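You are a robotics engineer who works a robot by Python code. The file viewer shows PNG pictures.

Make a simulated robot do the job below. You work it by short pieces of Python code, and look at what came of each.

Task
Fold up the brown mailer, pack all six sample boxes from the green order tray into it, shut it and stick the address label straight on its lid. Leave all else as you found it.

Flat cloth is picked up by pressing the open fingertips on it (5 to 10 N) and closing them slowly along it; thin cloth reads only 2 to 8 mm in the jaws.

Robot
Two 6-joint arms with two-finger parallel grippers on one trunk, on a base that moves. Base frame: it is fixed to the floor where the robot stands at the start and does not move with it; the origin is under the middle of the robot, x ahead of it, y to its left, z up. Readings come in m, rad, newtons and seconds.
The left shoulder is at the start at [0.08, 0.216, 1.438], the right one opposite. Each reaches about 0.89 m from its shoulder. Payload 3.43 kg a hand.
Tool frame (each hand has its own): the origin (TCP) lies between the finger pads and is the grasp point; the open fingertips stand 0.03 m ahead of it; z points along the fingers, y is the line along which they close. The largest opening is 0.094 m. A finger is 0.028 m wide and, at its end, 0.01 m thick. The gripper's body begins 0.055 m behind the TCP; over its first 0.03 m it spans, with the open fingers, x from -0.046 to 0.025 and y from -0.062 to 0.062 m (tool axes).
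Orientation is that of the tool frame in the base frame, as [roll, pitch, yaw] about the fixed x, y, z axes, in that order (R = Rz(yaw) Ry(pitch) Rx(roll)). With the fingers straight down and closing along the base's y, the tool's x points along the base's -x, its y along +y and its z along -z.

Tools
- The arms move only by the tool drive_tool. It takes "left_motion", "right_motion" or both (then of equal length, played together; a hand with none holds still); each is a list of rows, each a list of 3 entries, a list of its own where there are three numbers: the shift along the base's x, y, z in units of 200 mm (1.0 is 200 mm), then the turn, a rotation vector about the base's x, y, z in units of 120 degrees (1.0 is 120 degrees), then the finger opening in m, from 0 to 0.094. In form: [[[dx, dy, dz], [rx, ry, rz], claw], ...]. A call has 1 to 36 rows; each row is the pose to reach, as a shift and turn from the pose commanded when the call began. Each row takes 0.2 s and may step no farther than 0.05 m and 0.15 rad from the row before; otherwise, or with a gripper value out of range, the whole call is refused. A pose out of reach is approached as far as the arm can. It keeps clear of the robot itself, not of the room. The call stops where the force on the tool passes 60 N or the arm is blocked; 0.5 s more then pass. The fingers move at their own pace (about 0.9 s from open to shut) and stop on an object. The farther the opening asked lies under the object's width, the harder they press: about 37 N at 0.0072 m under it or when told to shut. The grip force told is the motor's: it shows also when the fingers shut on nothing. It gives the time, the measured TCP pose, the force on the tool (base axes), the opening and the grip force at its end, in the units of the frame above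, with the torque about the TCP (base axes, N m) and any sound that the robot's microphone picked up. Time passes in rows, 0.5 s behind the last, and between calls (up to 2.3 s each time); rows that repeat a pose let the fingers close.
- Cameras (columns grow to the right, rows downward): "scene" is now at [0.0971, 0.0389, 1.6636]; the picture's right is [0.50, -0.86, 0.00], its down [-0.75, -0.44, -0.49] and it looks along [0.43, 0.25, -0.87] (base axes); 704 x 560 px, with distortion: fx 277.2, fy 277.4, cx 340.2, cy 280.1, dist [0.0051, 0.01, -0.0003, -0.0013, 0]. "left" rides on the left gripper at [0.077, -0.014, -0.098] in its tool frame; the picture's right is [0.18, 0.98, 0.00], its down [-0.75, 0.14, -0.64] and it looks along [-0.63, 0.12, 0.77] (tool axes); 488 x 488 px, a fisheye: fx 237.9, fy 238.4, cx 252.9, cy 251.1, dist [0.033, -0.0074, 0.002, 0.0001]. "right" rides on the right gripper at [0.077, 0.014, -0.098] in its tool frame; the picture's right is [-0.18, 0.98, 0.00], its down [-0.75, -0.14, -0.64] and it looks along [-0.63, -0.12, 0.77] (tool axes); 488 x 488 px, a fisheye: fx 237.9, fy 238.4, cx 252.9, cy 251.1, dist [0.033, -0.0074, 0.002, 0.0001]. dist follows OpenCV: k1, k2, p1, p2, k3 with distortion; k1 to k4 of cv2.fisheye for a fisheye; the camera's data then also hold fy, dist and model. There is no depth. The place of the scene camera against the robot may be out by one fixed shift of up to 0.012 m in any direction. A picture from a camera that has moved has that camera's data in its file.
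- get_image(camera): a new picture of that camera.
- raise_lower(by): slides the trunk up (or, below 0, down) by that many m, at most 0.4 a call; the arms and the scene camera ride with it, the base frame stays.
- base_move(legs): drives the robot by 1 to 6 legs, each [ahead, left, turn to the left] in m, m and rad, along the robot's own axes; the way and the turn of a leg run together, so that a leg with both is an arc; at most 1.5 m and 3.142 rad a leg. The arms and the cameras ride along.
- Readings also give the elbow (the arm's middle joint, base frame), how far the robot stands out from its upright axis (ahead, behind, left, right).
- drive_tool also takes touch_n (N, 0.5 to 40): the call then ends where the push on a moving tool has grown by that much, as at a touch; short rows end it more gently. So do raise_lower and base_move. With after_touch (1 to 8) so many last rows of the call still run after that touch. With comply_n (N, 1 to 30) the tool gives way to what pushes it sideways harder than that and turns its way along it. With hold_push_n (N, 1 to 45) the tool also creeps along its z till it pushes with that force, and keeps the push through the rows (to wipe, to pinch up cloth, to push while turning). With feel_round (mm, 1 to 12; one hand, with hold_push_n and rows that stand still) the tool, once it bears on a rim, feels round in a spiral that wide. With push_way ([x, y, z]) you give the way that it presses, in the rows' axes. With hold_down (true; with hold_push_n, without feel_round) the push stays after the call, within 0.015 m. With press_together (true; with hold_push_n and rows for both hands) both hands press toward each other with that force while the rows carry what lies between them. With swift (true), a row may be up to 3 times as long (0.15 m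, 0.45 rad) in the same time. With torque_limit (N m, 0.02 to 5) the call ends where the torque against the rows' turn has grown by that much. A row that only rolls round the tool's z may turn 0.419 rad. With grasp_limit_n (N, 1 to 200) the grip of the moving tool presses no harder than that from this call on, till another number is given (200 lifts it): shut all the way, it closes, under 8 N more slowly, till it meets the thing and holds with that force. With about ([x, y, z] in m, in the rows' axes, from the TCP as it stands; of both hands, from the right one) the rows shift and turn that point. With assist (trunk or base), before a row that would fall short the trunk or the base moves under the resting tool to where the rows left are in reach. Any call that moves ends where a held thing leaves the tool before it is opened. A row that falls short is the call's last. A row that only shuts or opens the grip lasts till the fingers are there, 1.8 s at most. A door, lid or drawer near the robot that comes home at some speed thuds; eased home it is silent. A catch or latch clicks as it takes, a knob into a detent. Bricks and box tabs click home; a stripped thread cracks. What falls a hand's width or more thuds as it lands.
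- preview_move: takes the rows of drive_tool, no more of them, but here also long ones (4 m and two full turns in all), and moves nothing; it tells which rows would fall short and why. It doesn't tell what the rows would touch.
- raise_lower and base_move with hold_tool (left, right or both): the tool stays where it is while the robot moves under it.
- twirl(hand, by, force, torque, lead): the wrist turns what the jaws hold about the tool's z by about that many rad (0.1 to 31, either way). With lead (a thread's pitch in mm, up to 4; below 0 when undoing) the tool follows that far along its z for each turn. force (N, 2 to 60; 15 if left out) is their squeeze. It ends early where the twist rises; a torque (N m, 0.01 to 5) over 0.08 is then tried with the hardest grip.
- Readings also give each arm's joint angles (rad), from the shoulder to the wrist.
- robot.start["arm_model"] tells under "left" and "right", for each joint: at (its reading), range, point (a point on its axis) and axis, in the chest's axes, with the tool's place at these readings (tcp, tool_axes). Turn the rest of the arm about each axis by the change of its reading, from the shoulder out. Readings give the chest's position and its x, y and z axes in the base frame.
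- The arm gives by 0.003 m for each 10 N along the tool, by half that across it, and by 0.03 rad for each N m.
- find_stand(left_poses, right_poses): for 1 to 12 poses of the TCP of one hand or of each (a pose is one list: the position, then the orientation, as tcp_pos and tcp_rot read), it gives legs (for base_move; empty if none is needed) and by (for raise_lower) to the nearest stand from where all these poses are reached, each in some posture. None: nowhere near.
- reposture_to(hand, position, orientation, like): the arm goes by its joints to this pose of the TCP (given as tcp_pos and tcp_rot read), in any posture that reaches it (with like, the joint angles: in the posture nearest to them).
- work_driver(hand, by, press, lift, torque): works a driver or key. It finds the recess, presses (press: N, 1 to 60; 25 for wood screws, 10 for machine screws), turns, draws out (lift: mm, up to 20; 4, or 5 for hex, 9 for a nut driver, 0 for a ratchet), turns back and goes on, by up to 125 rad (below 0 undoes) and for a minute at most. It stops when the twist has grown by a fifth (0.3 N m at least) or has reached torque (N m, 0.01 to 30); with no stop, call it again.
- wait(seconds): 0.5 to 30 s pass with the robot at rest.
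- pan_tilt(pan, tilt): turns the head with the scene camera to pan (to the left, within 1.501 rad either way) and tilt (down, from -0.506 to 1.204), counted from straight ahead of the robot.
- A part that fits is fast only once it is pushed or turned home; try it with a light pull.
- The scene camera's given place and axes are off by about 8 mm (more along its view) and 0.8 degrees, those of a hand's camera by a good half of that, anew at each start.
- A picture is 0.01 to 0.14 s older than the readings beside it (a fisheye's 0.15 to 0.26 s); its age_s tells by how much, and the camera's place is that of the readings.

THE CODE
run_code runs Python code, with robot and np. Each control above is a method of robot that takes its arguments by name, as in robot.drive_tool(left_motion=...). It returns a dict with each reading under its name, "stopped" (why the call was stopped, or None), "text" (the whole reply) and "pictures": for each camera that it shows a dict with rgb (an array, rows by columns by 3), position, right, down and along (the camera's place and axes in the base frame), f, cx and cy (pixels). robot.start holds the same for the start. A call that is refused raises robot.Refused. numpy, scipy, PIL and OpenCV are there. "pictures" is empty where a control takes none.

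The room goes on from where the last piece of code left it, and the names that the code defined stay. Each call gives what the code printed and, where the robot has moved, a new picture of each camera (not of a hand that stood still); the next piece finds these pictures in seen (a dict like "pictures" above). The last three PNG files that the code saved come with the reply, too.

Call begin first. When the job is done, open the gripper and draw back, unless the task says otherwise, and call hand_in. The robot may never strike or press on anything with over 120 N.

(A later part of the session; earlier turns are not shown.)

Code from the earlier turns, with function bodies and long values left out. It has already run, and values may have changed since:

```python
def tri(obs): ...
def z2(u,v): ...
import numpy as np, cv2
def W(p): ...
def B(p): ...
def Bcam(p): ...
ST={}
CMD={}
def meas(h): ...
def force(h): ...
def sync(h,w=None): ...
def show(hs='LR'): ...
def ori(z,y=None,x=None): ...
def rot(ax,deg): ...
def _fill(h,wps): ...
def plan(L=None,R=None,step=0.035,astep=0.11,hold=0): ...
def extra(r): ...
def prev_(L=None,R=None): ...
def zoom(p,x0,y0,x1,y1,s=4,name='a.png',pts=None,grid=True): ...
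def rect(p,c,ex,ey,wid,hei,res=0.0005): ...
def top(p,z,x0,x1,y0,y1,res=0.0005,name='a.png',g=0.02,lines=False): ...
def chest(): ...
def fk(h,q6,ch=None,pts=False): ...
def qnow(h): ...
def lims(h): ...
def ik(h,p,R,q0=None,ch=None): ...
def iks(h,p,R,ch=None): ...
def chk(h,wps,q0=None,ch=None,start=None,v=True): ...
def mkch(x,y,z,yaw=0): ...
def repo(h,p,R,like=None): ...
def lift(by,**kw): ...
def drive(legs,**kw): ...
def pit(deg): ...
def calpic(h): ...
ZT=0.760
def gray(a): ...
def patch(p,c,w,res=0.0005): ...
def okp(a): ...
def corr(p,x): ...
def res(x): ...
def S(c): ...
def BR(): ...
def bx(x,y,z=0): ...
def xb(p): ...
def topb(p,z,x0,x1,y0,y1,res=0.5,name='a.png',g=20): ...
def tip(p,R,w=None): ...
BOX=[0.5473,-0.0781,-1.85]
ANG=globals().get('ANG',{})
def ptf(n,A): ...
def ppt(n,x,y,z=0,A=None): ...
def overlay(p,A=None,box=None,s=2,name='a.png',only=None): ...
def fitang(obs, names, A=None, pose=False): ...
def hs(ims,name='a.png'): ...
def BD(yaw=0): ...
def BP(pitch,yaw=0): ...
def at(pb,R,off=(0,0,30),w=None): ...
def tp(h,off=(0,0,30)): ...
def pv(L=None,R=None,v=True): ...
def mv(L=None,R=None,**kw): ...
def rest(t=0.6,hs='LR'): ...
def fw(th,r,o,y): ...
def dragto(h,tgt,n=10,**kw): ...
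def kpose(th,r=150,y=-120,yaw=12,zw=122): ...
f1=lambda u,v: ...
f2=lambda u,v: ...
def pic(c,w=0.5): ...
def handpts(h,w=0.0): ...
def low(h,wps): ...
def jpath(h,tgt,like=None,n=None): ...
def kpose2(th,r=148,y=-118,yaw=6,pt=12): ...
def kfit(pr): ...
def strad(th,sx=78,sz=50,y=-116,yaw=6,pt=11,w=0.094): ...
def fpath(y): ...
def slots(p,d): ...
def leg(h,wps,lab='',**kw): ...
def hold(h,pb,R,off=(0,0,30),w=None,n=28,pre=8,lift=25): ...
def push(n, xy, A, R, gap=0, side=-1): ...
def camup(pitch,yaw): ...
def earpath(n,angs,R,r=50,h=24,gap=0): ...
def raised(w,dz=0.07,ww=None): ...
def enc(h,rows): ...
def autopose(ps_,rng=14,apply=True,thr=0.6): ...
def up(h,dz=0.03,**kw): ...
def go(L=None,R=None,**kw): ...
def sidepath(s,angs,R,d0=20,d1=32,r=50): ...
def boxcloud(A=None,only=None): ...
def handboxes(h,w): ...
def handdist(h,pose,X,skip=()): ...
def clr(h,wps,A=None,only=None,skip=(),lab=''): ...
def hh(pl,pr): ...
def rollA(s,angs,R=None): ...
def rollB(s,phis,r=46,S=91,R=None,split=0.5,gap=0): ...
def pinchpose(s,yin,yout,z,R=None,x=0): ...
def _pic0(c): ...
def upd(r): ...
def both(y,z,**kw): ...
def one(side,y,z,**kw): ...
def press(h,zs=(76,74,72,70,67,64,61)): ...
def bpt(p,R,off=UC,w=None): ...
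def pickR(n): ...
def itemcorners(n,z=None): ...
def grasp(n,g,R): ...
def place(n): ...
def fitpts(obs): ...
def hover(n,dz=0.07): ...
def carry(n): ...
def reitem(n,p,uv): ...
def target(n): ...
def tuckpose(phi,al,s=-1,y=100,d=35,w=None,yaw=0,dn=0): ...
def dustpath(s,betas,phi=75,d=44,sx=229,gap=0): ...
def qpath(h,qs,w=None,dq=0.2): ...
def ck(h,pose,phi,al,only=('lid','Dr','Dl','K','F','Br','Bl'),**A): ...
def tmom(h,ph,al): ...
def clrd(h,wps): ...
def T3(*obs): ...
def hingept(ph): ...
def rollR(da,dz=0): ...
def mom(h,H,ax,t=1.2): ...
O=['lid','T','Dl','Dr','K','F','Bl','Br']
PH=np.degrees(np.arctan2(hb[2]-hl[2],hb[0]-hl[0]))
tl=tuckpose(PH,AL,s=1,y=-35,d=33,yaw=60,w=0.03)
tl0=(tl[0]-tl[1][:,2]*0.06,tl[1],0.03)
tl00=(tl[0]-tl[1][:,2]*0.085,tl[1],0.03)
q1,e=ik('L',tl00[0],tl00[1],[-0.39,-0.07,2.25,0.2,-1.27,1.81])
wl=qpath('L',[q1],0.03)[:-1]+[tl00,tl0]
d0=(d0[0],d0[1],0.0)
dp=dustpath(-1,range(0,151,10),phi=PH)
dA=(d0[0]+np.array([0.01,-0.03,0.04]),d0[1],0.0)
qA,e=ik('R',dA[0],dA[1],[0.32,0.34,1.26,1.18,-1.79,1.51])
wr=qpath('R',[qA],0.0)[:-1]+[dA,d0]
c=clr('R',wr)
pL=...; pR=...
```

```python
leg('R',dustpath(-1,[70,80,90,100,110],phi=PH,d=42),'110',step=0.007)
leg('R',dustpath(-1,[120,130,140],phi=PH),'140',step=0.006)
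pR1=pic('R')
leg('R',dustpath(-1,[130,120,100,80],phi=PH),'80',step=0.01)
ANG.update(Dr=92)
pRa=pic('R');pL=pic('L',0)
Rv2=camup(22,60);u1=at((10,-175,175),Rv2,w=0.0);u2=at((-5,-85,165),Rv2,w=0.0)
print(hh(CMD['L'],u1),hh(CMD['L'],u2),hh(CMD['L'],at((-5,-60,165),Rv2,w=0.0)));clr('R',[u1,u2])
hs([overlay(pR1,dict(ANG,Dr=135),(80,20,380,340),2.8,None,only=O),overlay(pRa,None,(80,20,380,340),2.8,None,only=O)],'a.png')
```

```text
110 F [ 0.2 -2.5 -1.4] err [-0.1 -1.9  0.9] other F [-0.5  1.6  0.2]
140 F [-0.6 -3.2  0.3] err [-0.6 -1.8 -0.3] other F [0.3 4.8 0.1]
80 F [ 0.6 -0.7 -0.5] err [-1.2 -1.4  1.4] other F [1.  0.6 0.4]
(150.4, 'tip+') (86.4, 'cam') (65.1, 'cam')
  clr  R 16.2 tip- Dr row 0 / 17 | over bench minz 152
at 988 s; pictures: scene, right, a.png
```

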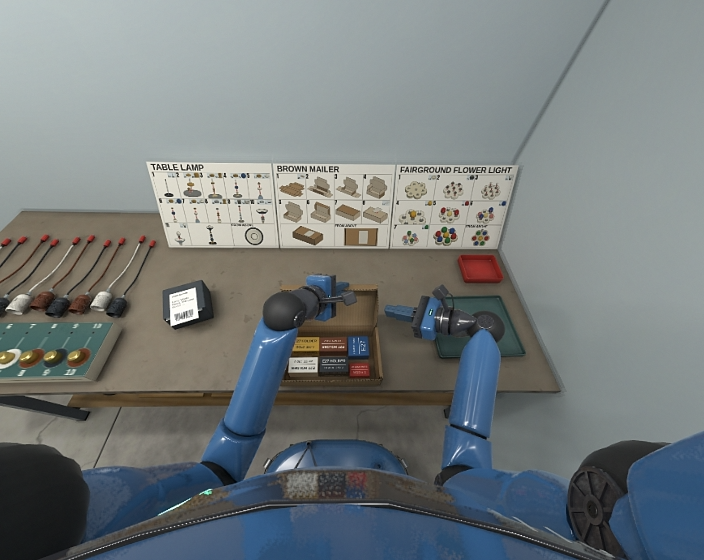

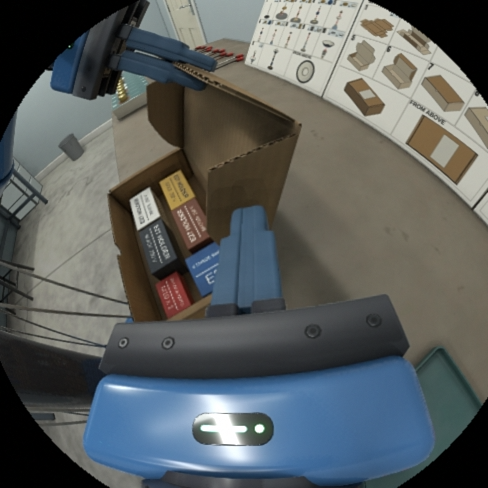

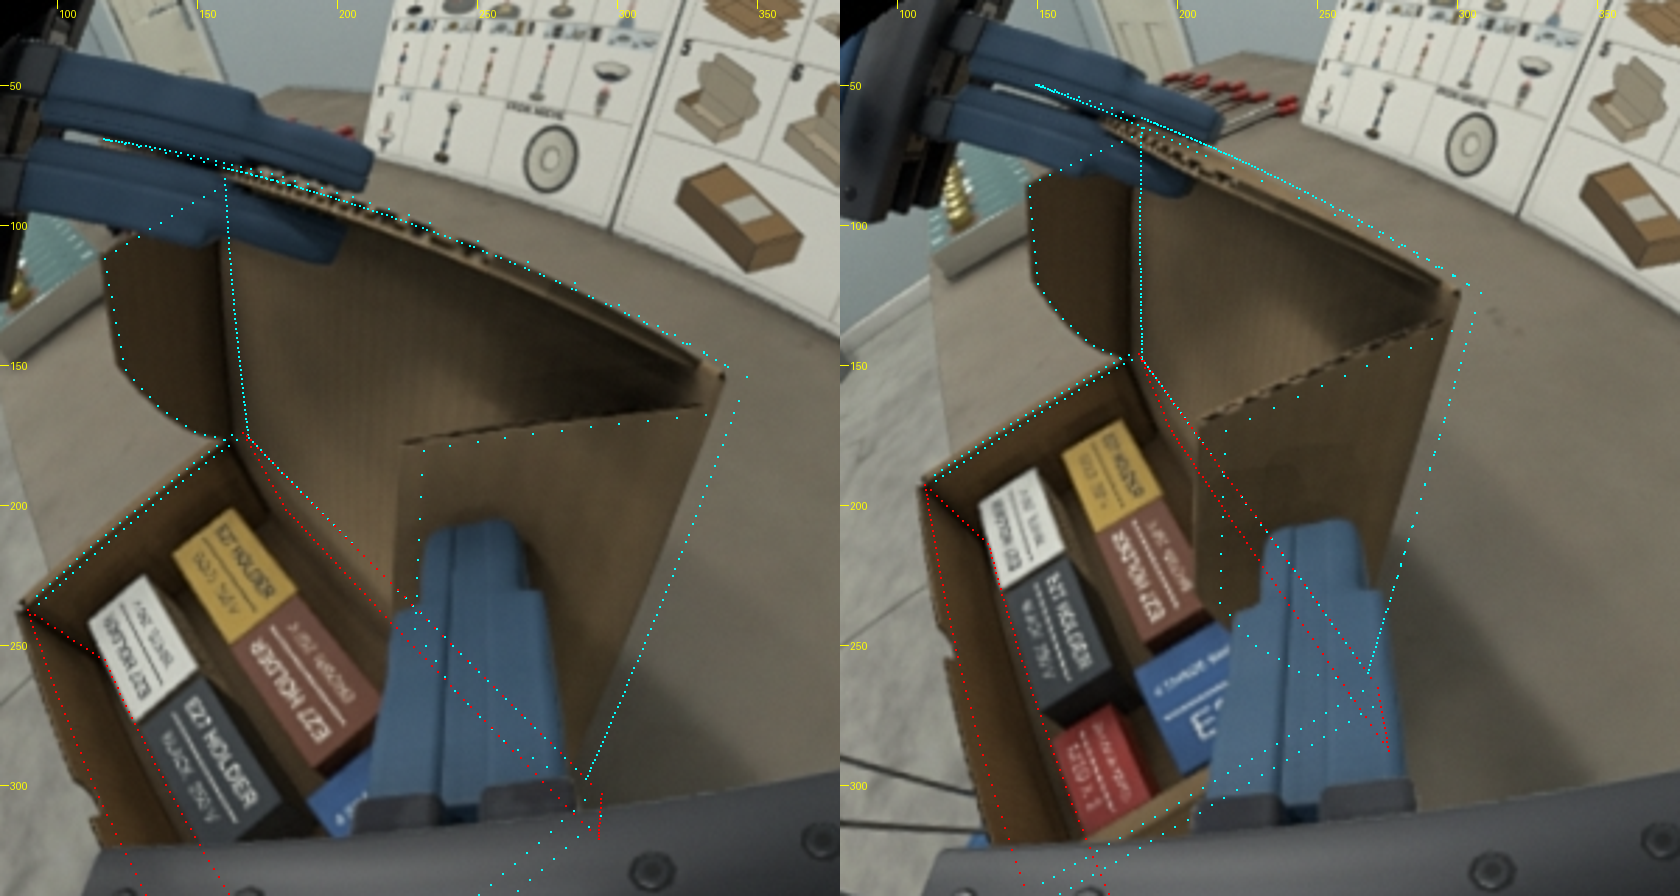

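```python
u2=at((-5,-60,165),Rv2,w=0.0)
mv(R=[u1,u2],hold=2,quiet=True);pRb=pic('R');print(xb(pRb['position']))
hs([zoom(pRb,330,120,470,300,5.5,None),zoom(pRa,180,100,320,280,5.5,None)],'a.png')
zoom(pL,230,60,480,280,4,'b.png')
```

```text
[ -35.2112 -144.5324  291.5734]
at 991 s; pictures: scene, right, a.png, b.png
```

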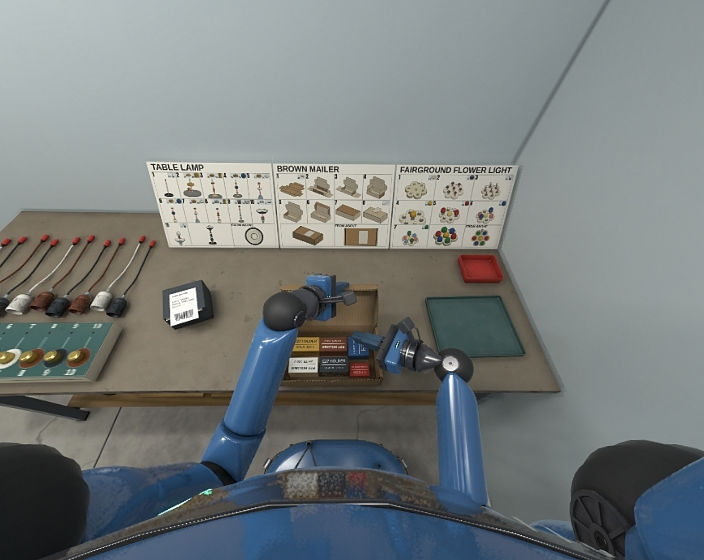

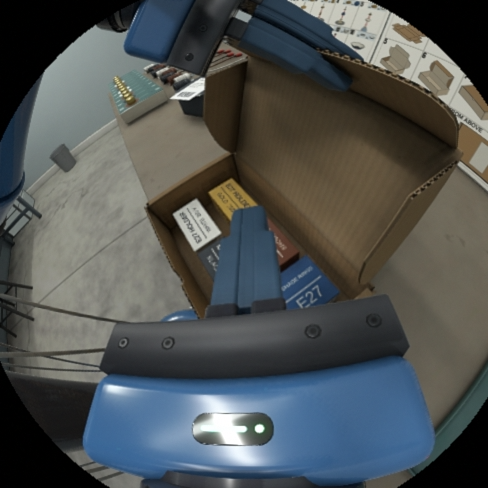

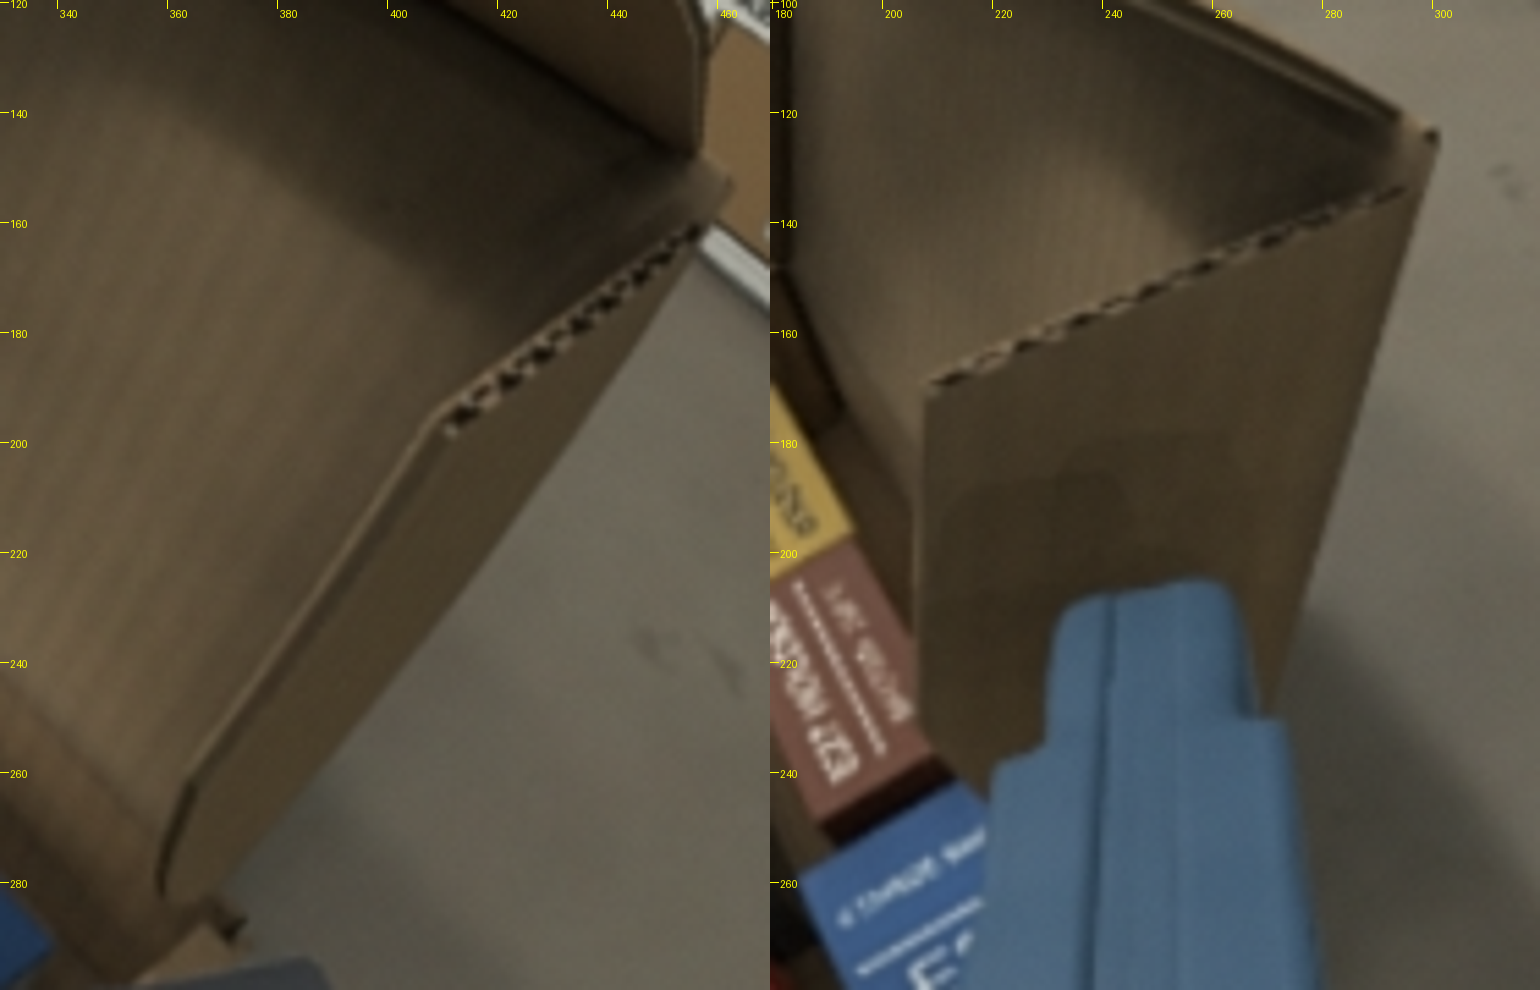

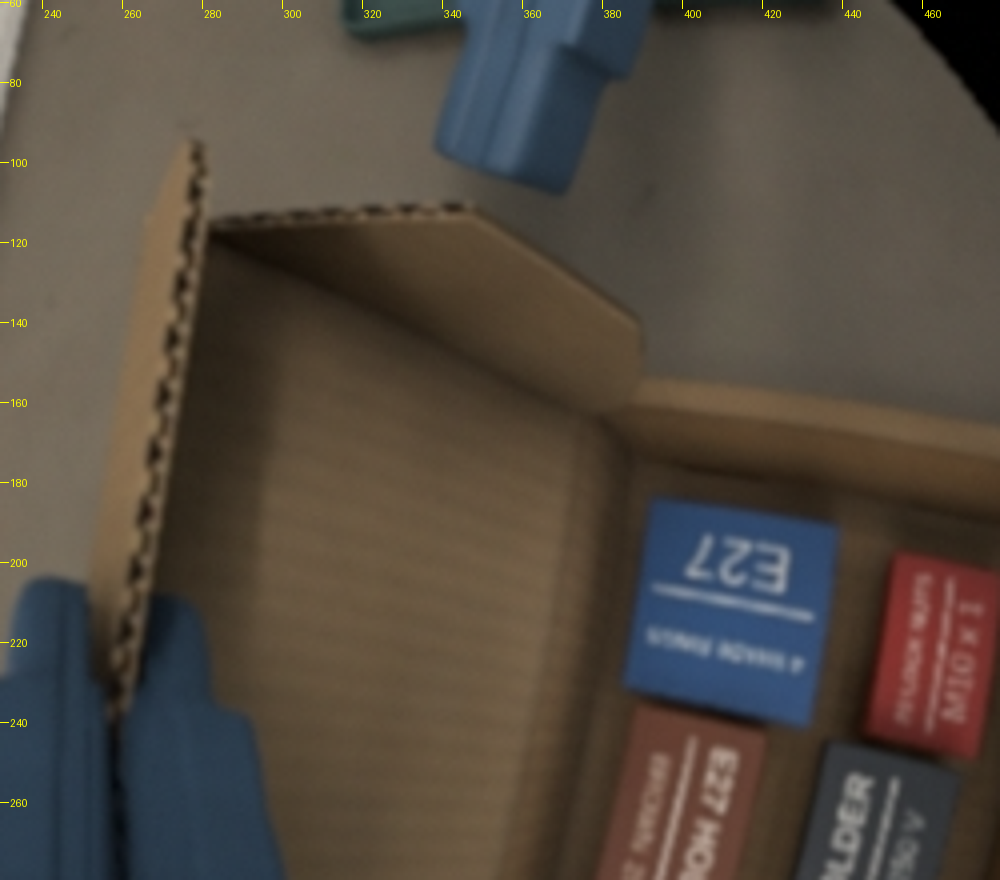

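```python
fitpts([(pRa,(-75,140,70),(109,191)),(pRa,(73,131,70),(182,148.5)),(pRb,(-75,140,70),(147,205)),(pRb,(73,131,70),(234,154)),(pRb,(74,-140,70),(373.5,288)),(pL,(73,-140,70),(384,154))])
print('lid corner',T3((pRb,(462.5,153)),(pRa,(300.5,124))),'root top',T3((pRb,(456,161)),(pRa,(295,133.5))),'top outer',T3((pRb,(409.5,196)),(pRa,(208,170.5))),'low outer',T3((pRb,(364,261.5)),(pRa,(206.5,231))))
print('top outer L',T3((pRb,(409.5,196)),(pL,(348,112))),'low outer L',T3((pRb,(364,261.5)),(pL,(389,140))))
```

```text
BOX [ 0.5379 -0.0693  0.6593] shift [-5.8  3.8 -0.5] res [-0.2 -1.4 -0.3 -0.9 -1.6 -1.8 -2.2 -0.5  0.3  3.9 -3.6  0.3]
lid corner [ 128.6 -128.8  205.7] root top [ 124.5 -128.1  199.8] top outer [  64.8 -124.9  201.7] low outer [  45.3 -124.7  152.1]
top outer L [  65.  -124.4  202.6] low outer L [  46.5 -124.9  152.3]
at 991 s; pictures: none, as the robot has not moved
```

```python
ANG.update(Dr=93)
from scipy.optimize import brentq
def lidcloud(phi,only=('lid',),**A): return boxcloud(dict(lid=phi-ANG['K'],**A),only)[0]
def stradfit(phi,gap=0.0,bgap=0.5,yaw=4,pt=11,w=0.094,y=-108,sz=48):
    XK=boxcloud(None,('K','Sr'))[0];XL=lidcloud(phi);sx=80.;th=100
    up_=('tip-','f-','r-','body','block','cam','wrist');lo_=('tip+','f+','r+','body','block','cam','wrist')
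    for it in range(3):
        for t in np.arange(30,175,1.0):
            if handdist('R',strad(t,sx,sz,y,yaw,pt,w),XL,up_)[0]<1.5+gap: break
        th=brentq(lambda u:handdist('R',strad(u,sx,sz,y,yaw,pt,w),XL,up_)[0]-1.5-gap,t-1,t)
        for s_ in np.arange(110,70,-1.0):
            if handdist('R',strad(th,s_,sz,y,yaw,pt,w),XK,lo_)[0]<1.5+bgap: break
        sx=brentq(lambda u:handdist('R',strad(th,u,sz,y,yaw,pt,w),XK,lo_)[0]-1.5-bgap,s_,s_+1)
    return strad(th,sx,sz,y,yaw,pt,w),th,sx
SP={}
for phi in(130,140,150,155,160,165,170):
    SP[phi]=stradfit(phi);P,th,sx=SP[phi]
    X,N=boxcloud(dict(lid=phi-ANG['K'],T=70));d=handdist('R',P,X,('tip+','f+','tip-','f-'))
    print(phi,round(th,1),round(sx,1),'upper tip',xb(P[0]+P[1]@[0,0.047,0.03]).round(0),'other clr',round(d[0],1),d[1],N[d[2]],'minz',((P[0]+handpts('R',0.094)@P[1].T)[:,2].min()-ZT).round(3))
p0,R0=meas('L');Rp,t=ptf('T',ANG)
for cx,cz in((0.14,1.344),(0.03,1.344),(0.0,1.344),(0.03,1.28),(0.03,1.40)):
    ch=mkch(cx,-0.0886,cz);print('chest',cx,cz)
    for phi in(130,155,170):
        q,e=ik('R',*SP[phi][0][:2],[0.3,0.1,1.5,1.4,-1.8,0.0],ch);print('  R',phi,q.round(2),round(e,4))
    for phi,al in((70,67),(100,67),(120,62),(135,57)):
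        t=tuckpose(phi,al,s=1,y=-35,d=33,yaw=60);q,e=ik('L',t[0],t[1],qnow('L'),ch);print('  L',phi,q.round(2),round(e,4),fk('L',q,ch,True)[2][[2,4]].round(2).tolist())
```

```text
130 124.3 82.3 upper tip [ 39. -88. 136.] other clr 28.8 r+ lid minz 0.042
140 132.9 83.1 upper tip [ 27. -88. 129.] other clr 30.5 r+ lid minz 0.043
150 141.5 83.7 upper tip [ 16. -89. 119.] other clr 32.8 r+ lid minz 0.031
155 145.6 84.0 upper tip [ 11. -90. 114.] other clr 34.2 r+ lid minz 0.024
160 149.9 84.1 upper tip [  7. -91. 109.] other clr 35.6 r+ lid minz 0.018
165 154.4 84.2 upper tip [  2. -92. 103.] other clr 36.7 r- Sr minz 0.012
170 159.2 84.2 upper tip [ -2. -93.  96.] other clr 36.6 r- Sr minz 0.005
chest 0.14 1.344
  R 130 [ 0.24  0.1   1.32  1.35 -1.72 -0.79] 0.0
  R 155 [ 0.25  0.07  1.33  1.34 -1.73 -1.18] 0.0
  R 170 [ 0.26  0.05  1.32  1.34 -1.73 -1.44] 0.0
  L 70 [-0.4  -0.08  2.24  0.22 -1.24  1.78] 0.0 [[0.23, 0.12, 0.98], [0.49, 0.01, 1.13]]
  L 100 [-0.7  -0.49  2.23 -0.45 -0.4   2.14] 0.0 [[0.11, 0.22, 1.01], [0.36, 0.01, 1.02]]
  L 120 [-0.94 -0.58  2.03  1.25  0.46  0.33] 0.0 [[0.12, 0.26, 1.02], [0.3, 0.01, 0.95]]
  L 135 [-1.1  -0.55  1.8   0.9   0.76  0.61] 0.0 [[0.15, 0.27, 1.02], [0.28, 0.01, 0.88]]
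chest 0.03 1.344
  R 130 [ 0.19  0.48  0.76  1.35 -1.63 -0.95] 0.0
  R 155 [ 0.2   0.43  0.81  1.34 -1.64 -1.32] 0.0
  R 170 [ 0.2   0.42  0.8   1.34 -1.64 -1.58] 0.0
  L 70 [-0.29  0.19  1.92  0.31 -1.22  1.67] 0.0 [[0.21, 0.1, 1.0], [0.49, 0.01, 1.13]]
  L 100 [-0.44 -0.22  2.04  0.19 -0.45  1.49] 0.0 [[0.07, 0.15, 0.98], [0.36, 0.01, 1.02]]
  L 120 [-0.54 -0.35  1.89  0.44  0.06  1.12] 0.0 [[0.03, 0.17, 0.99], [0.3, 0.01, 0.95]]
  L 135 [-0.6  -0.36  1.7   0.19  0.43  1.27] 0.0 [[0.03, 0.18, 0.99], [0.28, 0.01, 0.88]]
chest 0.0 1.344
  R 130 [ 0.18  0.68  0.39  1.35 -1.58 -1.11] 0.0
  R 155 [ 0.18  0.6   0.52  1.34 -1.6  -1.44] 0.0
  R 170 [ 0.19  0.58  0.51  1.34 -1.6  -1.69] 0.0
  L 70 [-0.27  0.26  1.81  0.33 -1.19  1.65] 0.0 [[0.21, 0.09, 1.0], [0.49, 0.01, 1.13]]
  L 100 [-0.4  -0.14  1.97  0.28 -0.47  1.41] 0.0 [[0.07, 0.13, 0.98], [0.36, 0.01, 1.02]]
  L 120 [-0.48 -0.28  1.84 -0.69  0.05  2.25] 0.0 [[0.02, 0.16, 0.99], [0.3, 0.01, 0.95]]
  L 135 [-0.53 -0.3   1.65  0.02  0.4   1.45] 0.0 [[0.02, 0.16, 0.99], [0.28, 0.01, 0.88]]
chest 0.03 1.28
  R 130 [ 0.19  0.4   1.1   1.37 -1.69 -0.69] 0.0
  R 155 [ 0.2   0.35  1.14  1.37 -1.69 -1.07] 0.0
  R 170 [ 0.2   0.33  1.15  1.36 -1.69 -1.32] 0.0
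  L 70 [-0.29  0.28  2.02  0.3  -1.4   1.73] 0.0 [[0.24, 0.09, 0.94], [0.49, 0.01, 1.13]]
  L 100 [-0.44 -0.18  2.21  0.14 -0.66  1.56] 0.0 [[0.08, 0.14, 0.92], [0.36, 0.01, 1.02]]
  L 120 [-0.54 -0.36  2.1  -0.19 -0.14  1.74] 0.0 [[0.03, 0.17, 0.93], [0.3, 0.01, 0.95]]
  L 135 [-0.6  -0.41  1.93  0.34  0.24  1.12] 0.0 [[0.02, 0.19, 0.93], [0.28, 0.01, 0.88]]
chest 0.03 1.4
  R 130 [ 0.19  0.68  0.22  1.34 -1.51 -1.29] 0.0098
  R 155 [ 0.2   0.65  0.22  1.33 -1.52 -1.68] 0.0074
  R 170 [ 0.2   0.63  0.22  1.33 -1.52 -1.93] 0.0083
  L 70 [-0.29  0.14  1.8   0.34 -1.06  1.61] 0.0 [[0.19, 0.1, 1.05], [0.49, 0.01, 1.13]]
  L 100 [-0.44 -0.23  1.87  0.31 -0.28  1.37] 0.0 [[0.07, 0.15, 1.04], [0.36, 0.01, 1.02]]
  L 120 [-0.54 -0.32  1.69  0.12  0.23  1.44] 0.0 [[0.04, 0.17, 1.04], [0.3, 0.01, 0.95]]
  L 135 [-0.6  -0.3   1.45  0.14  0.6   1.33] 0.0 [[0.05, 0.17, 1.04], [0.28, 0.01, 0.88]]
at 991 s; pictures: none, as the robot has not moved
```

```python
go(L=[(None,None,0.03)],hold=3,quiet=True)
go(L=[(CMD['L'][0]-CMD['L'][1][:,2]*0.06,)],step=0.02,hold=1,quiet=True)
pL=pic('L');pR=pic('R',0);pS=pic('S',0)
hs([overlay(pL,s=1.8,name=None,only=O),overlay(pR,s=1.8,name=None,only=O)])
def side(pitch,yaw): return BP(pitch,yaw)@rot('z',-90)
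print(side(12,-50).round(2),CMD['L'][1].round(2))
sv=list(BOX);BOX[0]=0.575
for cx in(0.14,0.07,0.03):
    ch=mkch(cx,-0.0886,1.344);print('chest',cx)
    for nm,Rr in(('up40',camup(14,-40)),('side50',side(14,-50)),('side60',side(14,-60))):
        t=push('T',(286+38,-50),dict(lid=155-88,T=103),Rr)
        print('  ',nm,[(q.round(2).tolist(),fk('L',q,ch,True)[2][[2,4]].round(2).tolist()) for q in iks('L',t[0],t[1],ch)][-2:])
    print('   R',ik('R',*stradfit(155)[0][:2],[0.3,0.1,1.5,1.4,-1.8,0.0],ch))
BOX[:]=sv;print(ST['r']['stands out'])
```

```text
resync L [ 1.  -2.8 -3.3]
[[-0.76 -0.14  0.64]
 [-0.65  0.16 -0.74]
 [-0.   -0.98 -0.21]] [[-0.35 -0.69  0.64]
 [-0.88 -0.01 -0.48]
 [ 0.34 -0.73 -0.6 ]]
chest 0.14
   up40 [([-0.75, -0.54, 1.89, -1.11, -0.07, -2.02], [[0.11, 0.23, 1.01], [0.33, 0.02, 0.91]]), ([-0.75, -0.54, 1.89, 2.04, 0.07, 1.12], [[0.11, 0.23, 1.01], [0.33, 0.02, 0.91]])]
   side50 [([-0.51, -0.53, 1.9, 1.42, -0.34, 0.07], [[0.09, 0.2, 1.01], [0.35, 0.05, 0.91]])]
   side60 [([-0.3, -0.48, 1.87, 1.41, -0.72, 0.0], [[0.09, 0.17, 1.01], [0.38, 0.08, 0.91]])]
   R (array([ 0.2314,  0.176 ,  1.1905,  1.346 , -1.6979, -1.2033]), np.float64(1.3296436235685529e-09))
chest 0.07
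   up40 [([-0.52, -0.39, 1.81, -2.11, 0.19, -1.06], [[0.06, 0.18, 0.99], [0.33, 0.02, 0.91]]), ([-0.52, -0.39, 1.81, 1.03, -0.19, 2.08], [[0.06, 0.18, 0.99], [0.33, 0.02, 0.91]])]
   side50 [([-0.35, -0.36, 1.8, -1.83, 0.51, -2.98], [[0.06, 0.16, 0.99], [0.35, 0.05, 0.91]]), ([-0.35, -0.36, 1.79, 1.32, -0.51, 0.15], [[0.06, 0.16, 0.99], [0.35, 0.05, 0.91]])]
   side60 [([-0.22, -0.3, 1.75, 1.35, -0.81, 0.06], [[0.08, 0.14, 0.99], [0.38, 0.08, 0.91]])]
   R (array([ 0.1974,  0.4221,  0.8269,  1.3443, -1.6395, -1.311 ]), np.float64(8.815201543769605e-09))
chest 0.03
   up40 [([-0.44, -0.29, 1.74, -2.05, 0.27, -1.14], [[0.05, 0.16, 0.99], [0.33, 0.02, 0.91]]), ([-0.44, -0.29, 1.74, 1.09, -0.27, 2.0], [[0.05, 0.16, 0.99], [0.33, 0.02, 0.91]])]
   side50 [([-0.3, -0.26, 1.72, -1.85, 0.57, -2.97], [[0.05, 0.14, 0.98], [0.35, 0.05, 0.91]]), ([-0.3, -0.26, 1.72, 1.3, -0.57, 0.17], [[0.05, 0.14, 0.98], [0.35, 0.05, 0.91]])]
   side60 [([-0.18, -0.2, 1.66, 1.34, -0.85, 0.08], [[0.08, 0.13, 0.98], [0.38, 0.08, 0.91]])]
   R (array([ 0.1821,  0.668 ,  0.3847,  1.3431, -1.5815, -1.4991]), np.float64(2.3564728029496844e-12))
[0.493, 0.345, 0.356, 0.327]
at 994 s; pictures: scene, left, a.png
```

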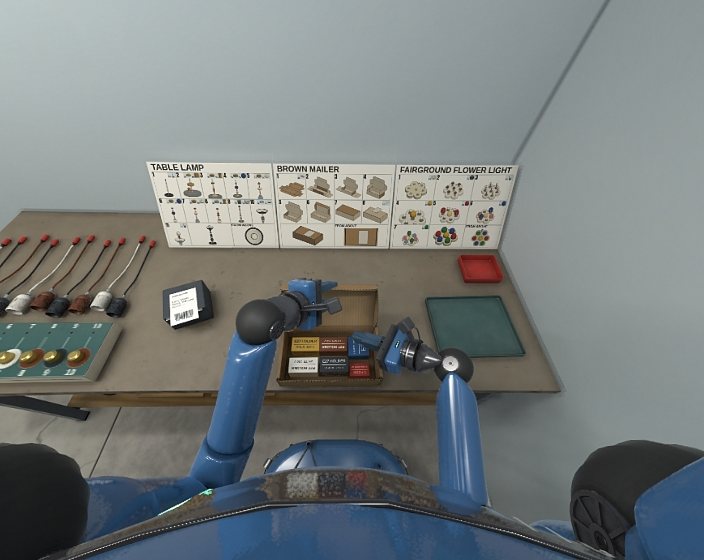

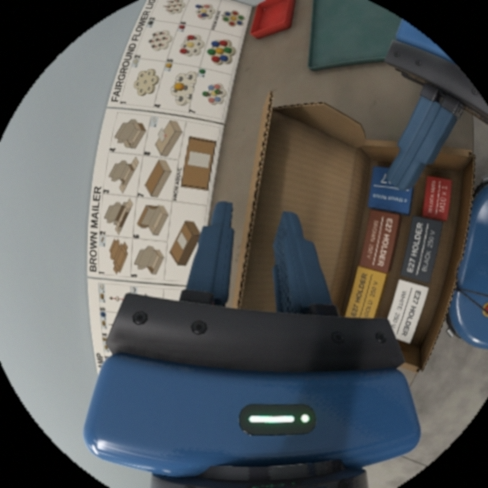

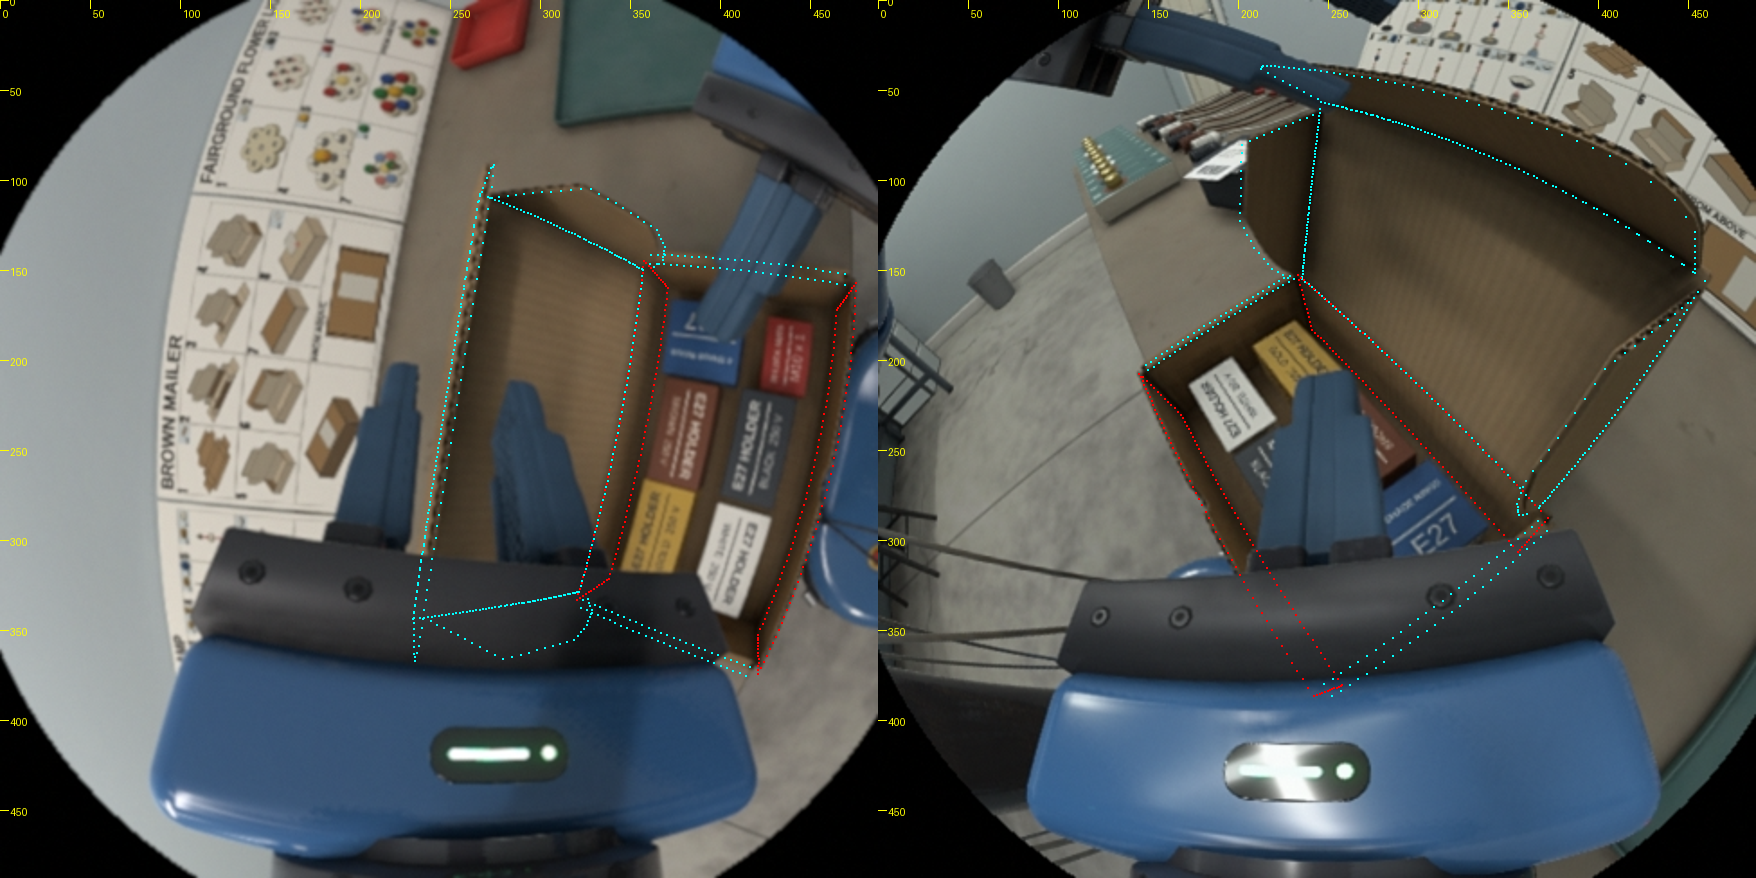

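```python
ANG.update(lid=68-88,T=66)
wr=[at((10,-215,165),Rv2,w=0.0)];clr('R',wr)
wl=[(CMD['L'][0]+[-0.02,0.08,0.0],None,0.0)];clr('L',wl)
mv(L=wl,R=wr,quiet=True)
drive([[-0.06,0,0]])
RL=side(14,-60);RLb=side(28,-60)
tb=push('F',(-74-48,-40),{},RLb,gap=20);tb=(tb[0],tb[1],0.0);print(xb(tb[0]+tb[1][:,2]*0.03))
via=(tb[0]+[-0.0,0.03,0.12],RLb,0.0)
qv,e=ik('L',via[0],via[1],[-0.22,-0.3,1.75,1.35,-0.81,0.06]);print(qv,e)
wl=qpath('L',[qv],0.0)[:-1]+[via,tb];clr('L',wl);chk('L',wl);pv(L=wl)
sv=list(BOX);BOX[0]=0.575
tt=[push('T',(286+38,-50),dict(lid=ph-88,T=al),RL) for ph,al in((145,67),(150,85),(155,103))]
BOX[:]=sv
pv(L=wl+tt)
```

```text
clr  R 34.5 tip+ Dr row 5 / 16 | over bench minz 152
  clr  L 14.2 tip- T row 0 / 9 | over bench minz 245
[] chest [ 0.0768 -0.0882  1.3413] head -0.0013000000000000234 [0.46, 0.391, 0.356, 0.45]
t 997.1 stopped: None 
  L p [0.5081 0.0156 1.038 ] z [ 0.64 -0.48 -0.6 ] y [-0.69 -0.01 -0.73] F [-0.3  0.8  0.1] T [-0.01  0.03  0.  ] w 0.0002 g 26.3 err [0. 0. 0.] q [-0.06 -0.22  2.51  0.47 -1.46  1.57]
  R p [ 0.4756 -0.3086  0.9364] z [ 0.44  0.82 -0.37] y [ 0.88 -0.48 -0.  ] F [ 0.5 -0.   0.5] T [-0.   -0.01  0.  ] w 0.0002 g 28.5 err [0. 0. 0.] q [ 0.65 -0.19  1.99  1.22 -1.79  1.73]
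[-113.5166  -40.       46.3539]
[-0.1811 -0.5375  2.3033  0.8608 -1.0743  0.5696] 1.9764467233083867e-13
  clr  L 20.8 tip- F row 30 / 32 | over bench minz 172
L maxerr 0.0000 at 8 / 9 qmin [-0.35 -0.54  1.89  0.54 -1.38  0.34] qmax [-0.08 -0.28  2.47  1.   -0.72  1.37] end [-0.35 -0.48  1.89  1.   -0.72  0.34] elbow minz 0.983 maxdq 0.2
  preview: every row is in reach
  preview: every row is in reach
at 997 s; pictures: scene, right, left
```

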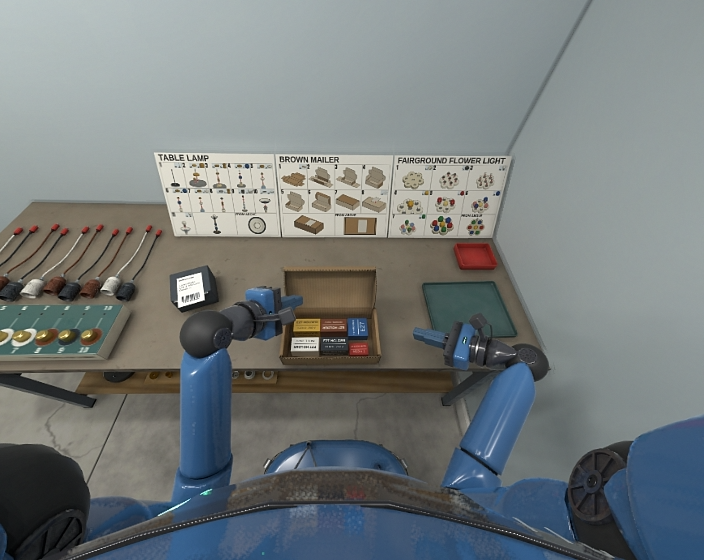

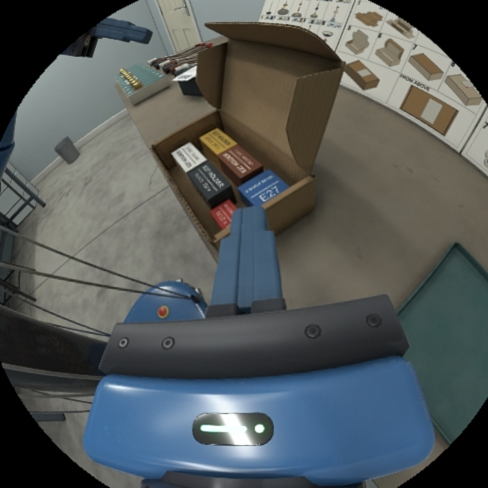

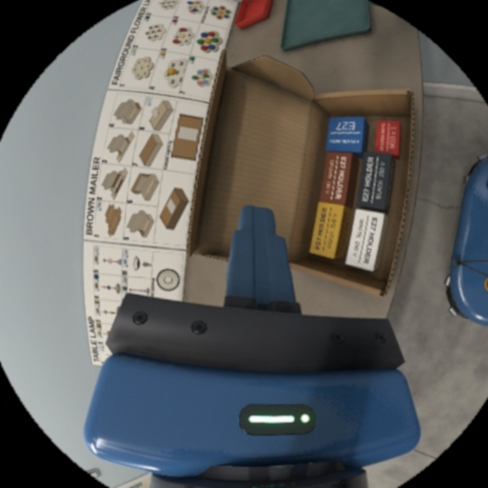

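```python
pL=pic('L');pR=pic('R',0)
hs([overlay(pL,s=1.8,name=None,only=O),overlay(pR,s=1.8,name=None,only=O)],'b.png')
def fw(y,gap,z=45): 
    t=push('F',(-74-z,y),{},RLb,gap=gap);return (t[0],t[1],0.0)
wl=qpath('L',[qv],0.0)[:-1]+[via,raised(fw(2,22),0.06,0.0),fw(2,22)];c=clr('L',wl)
if c>10:
    mv(L=wl,hold=1,quiet=True)
    leg('L',[fw(2,-35,z=42)],'push',step=0.008)
    go(L=[fw(2,-20,z=42)],quiet=True)
    sv=list(BOX);BOX[0]+=0.034
    pL=pic('L');pR=pic('R',0);pS=pic('S',0)
    hs([overlay(pL,s=1.8,name=None,only=O),overlay(pR,s=1.8,name=None,only=O)],'a.png')
```

```text
clr  L 22.3 tip- F row 30 / 33 | over bench minz 168
push F [-0.5  0.6  0.1] err [ 2.2 -0.3  0.2] other F [ 0.4 -0.3 -0.1]
at 1005 s; pictures: scene, left, b.png, a.png
```

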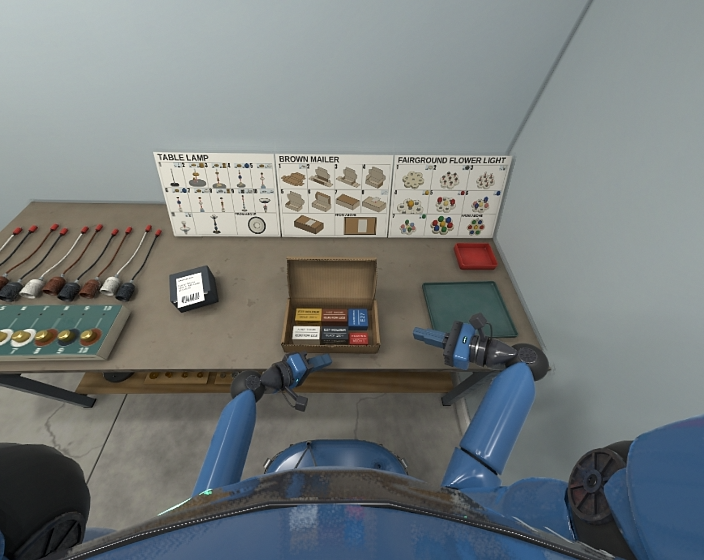

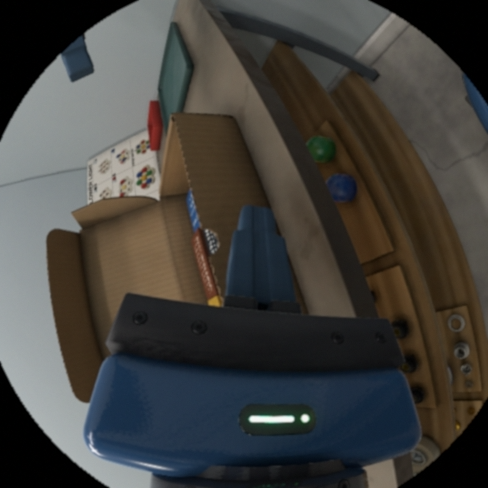

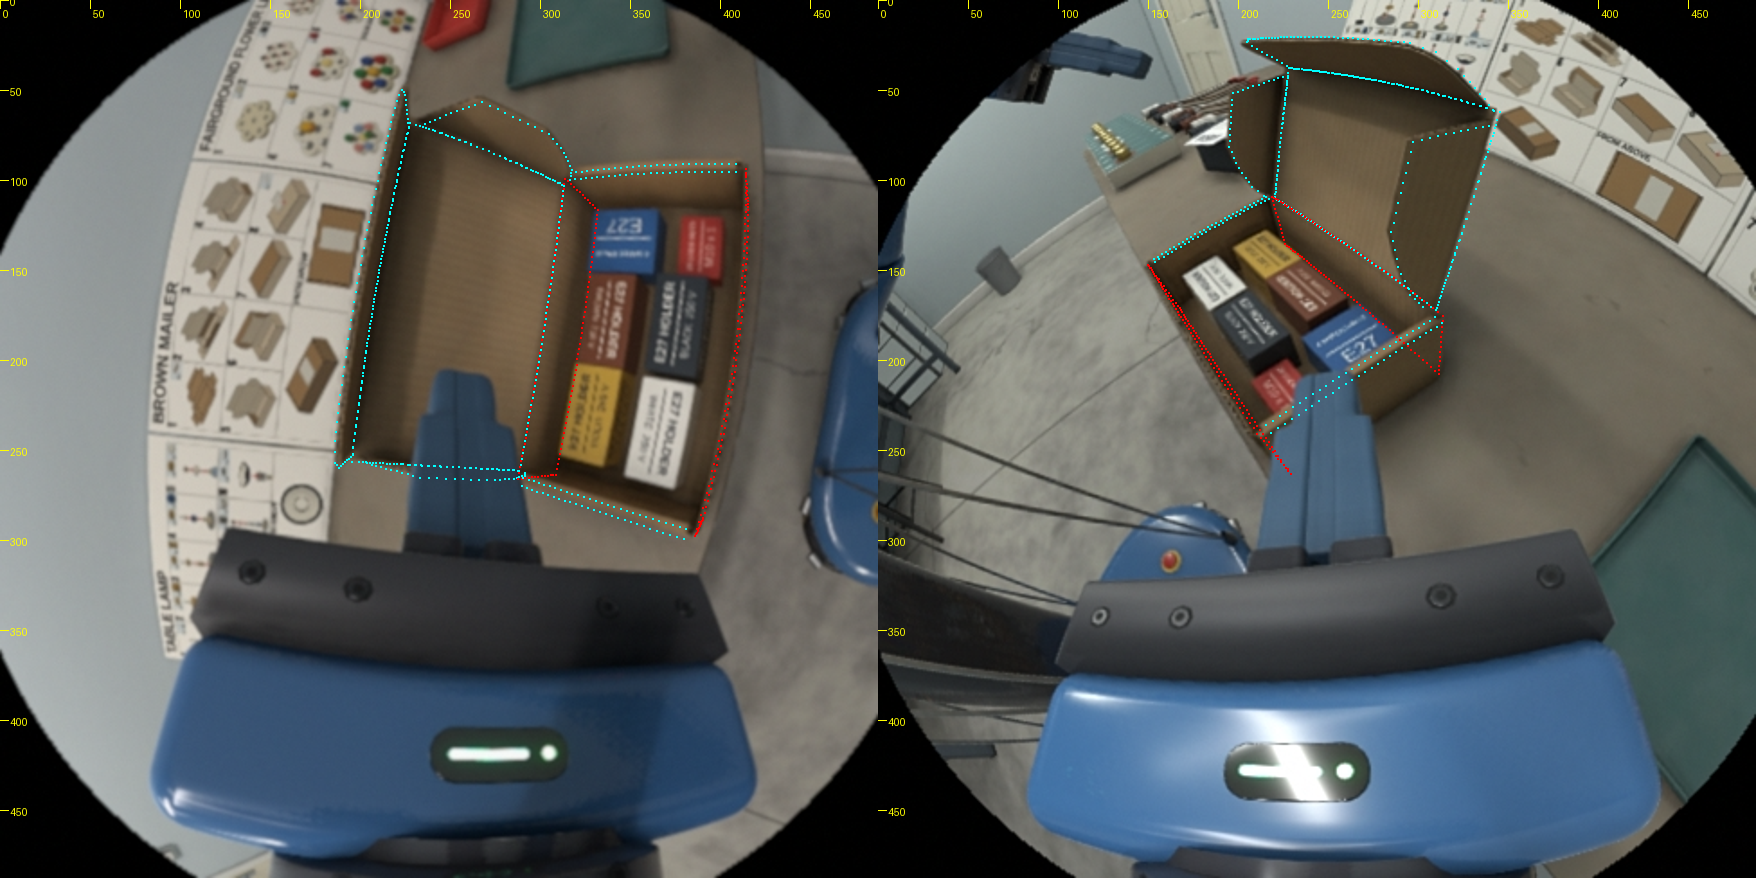

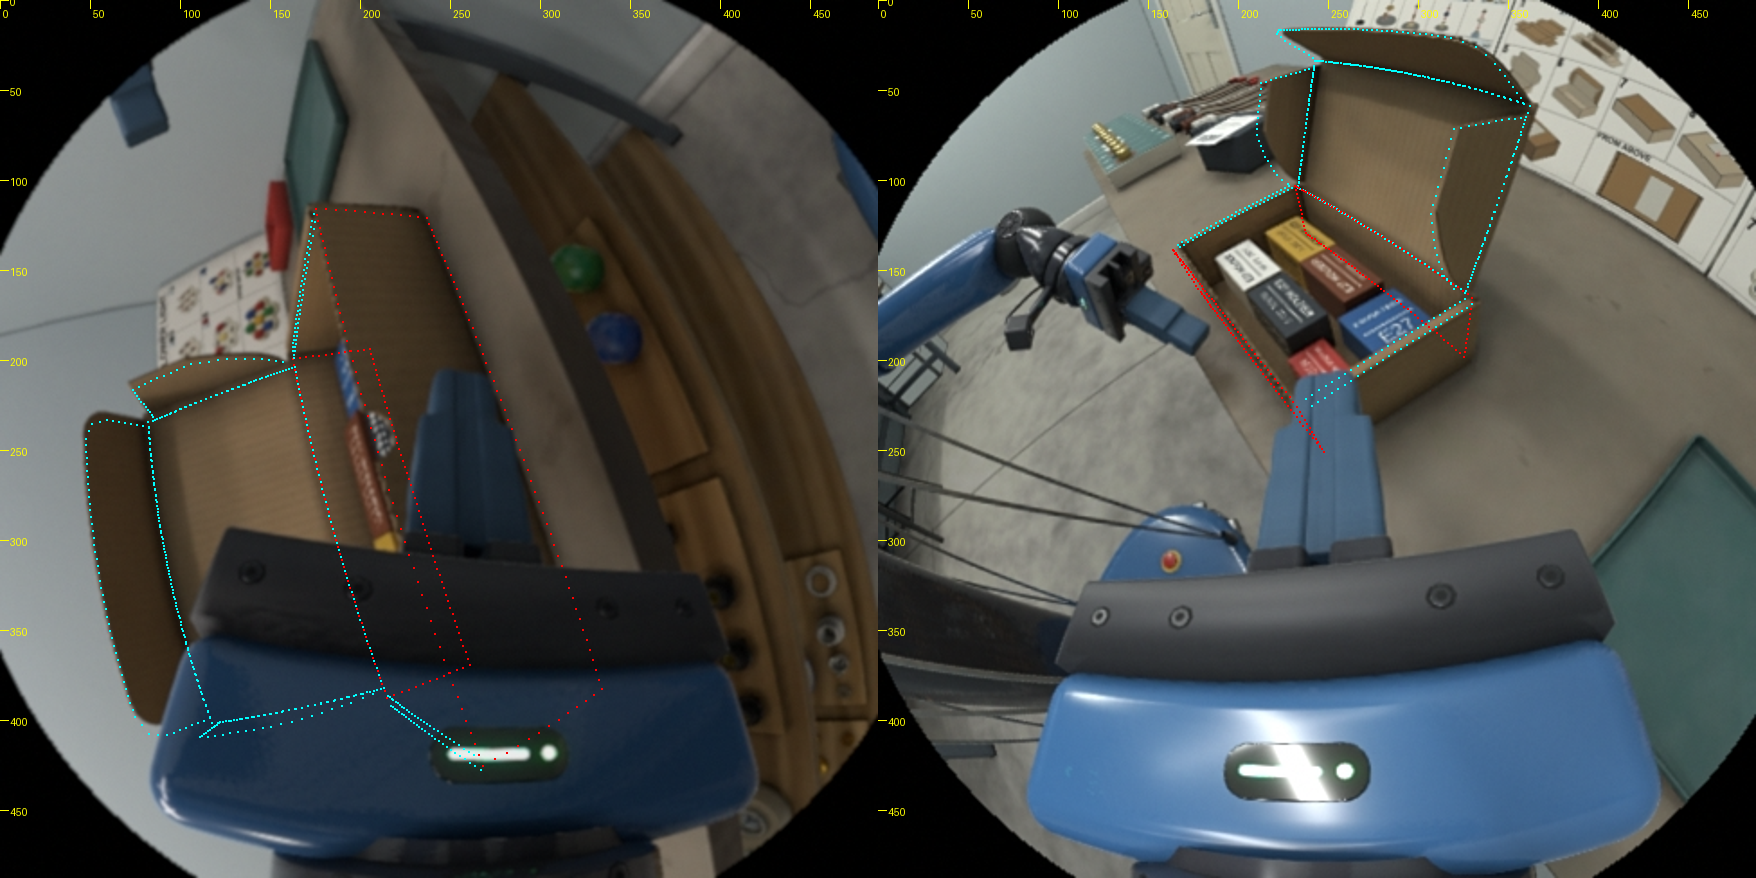

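```python
hs([zoom(pL,130,90,270,230,5,None),zoom(pR,150,80,350,240,5,None)],'a.png')
overlay(pS,None,(270,245,400,370),6,'b.png',only=O);
```

```text
at 1005 s; pictures: a.png, b.png
```

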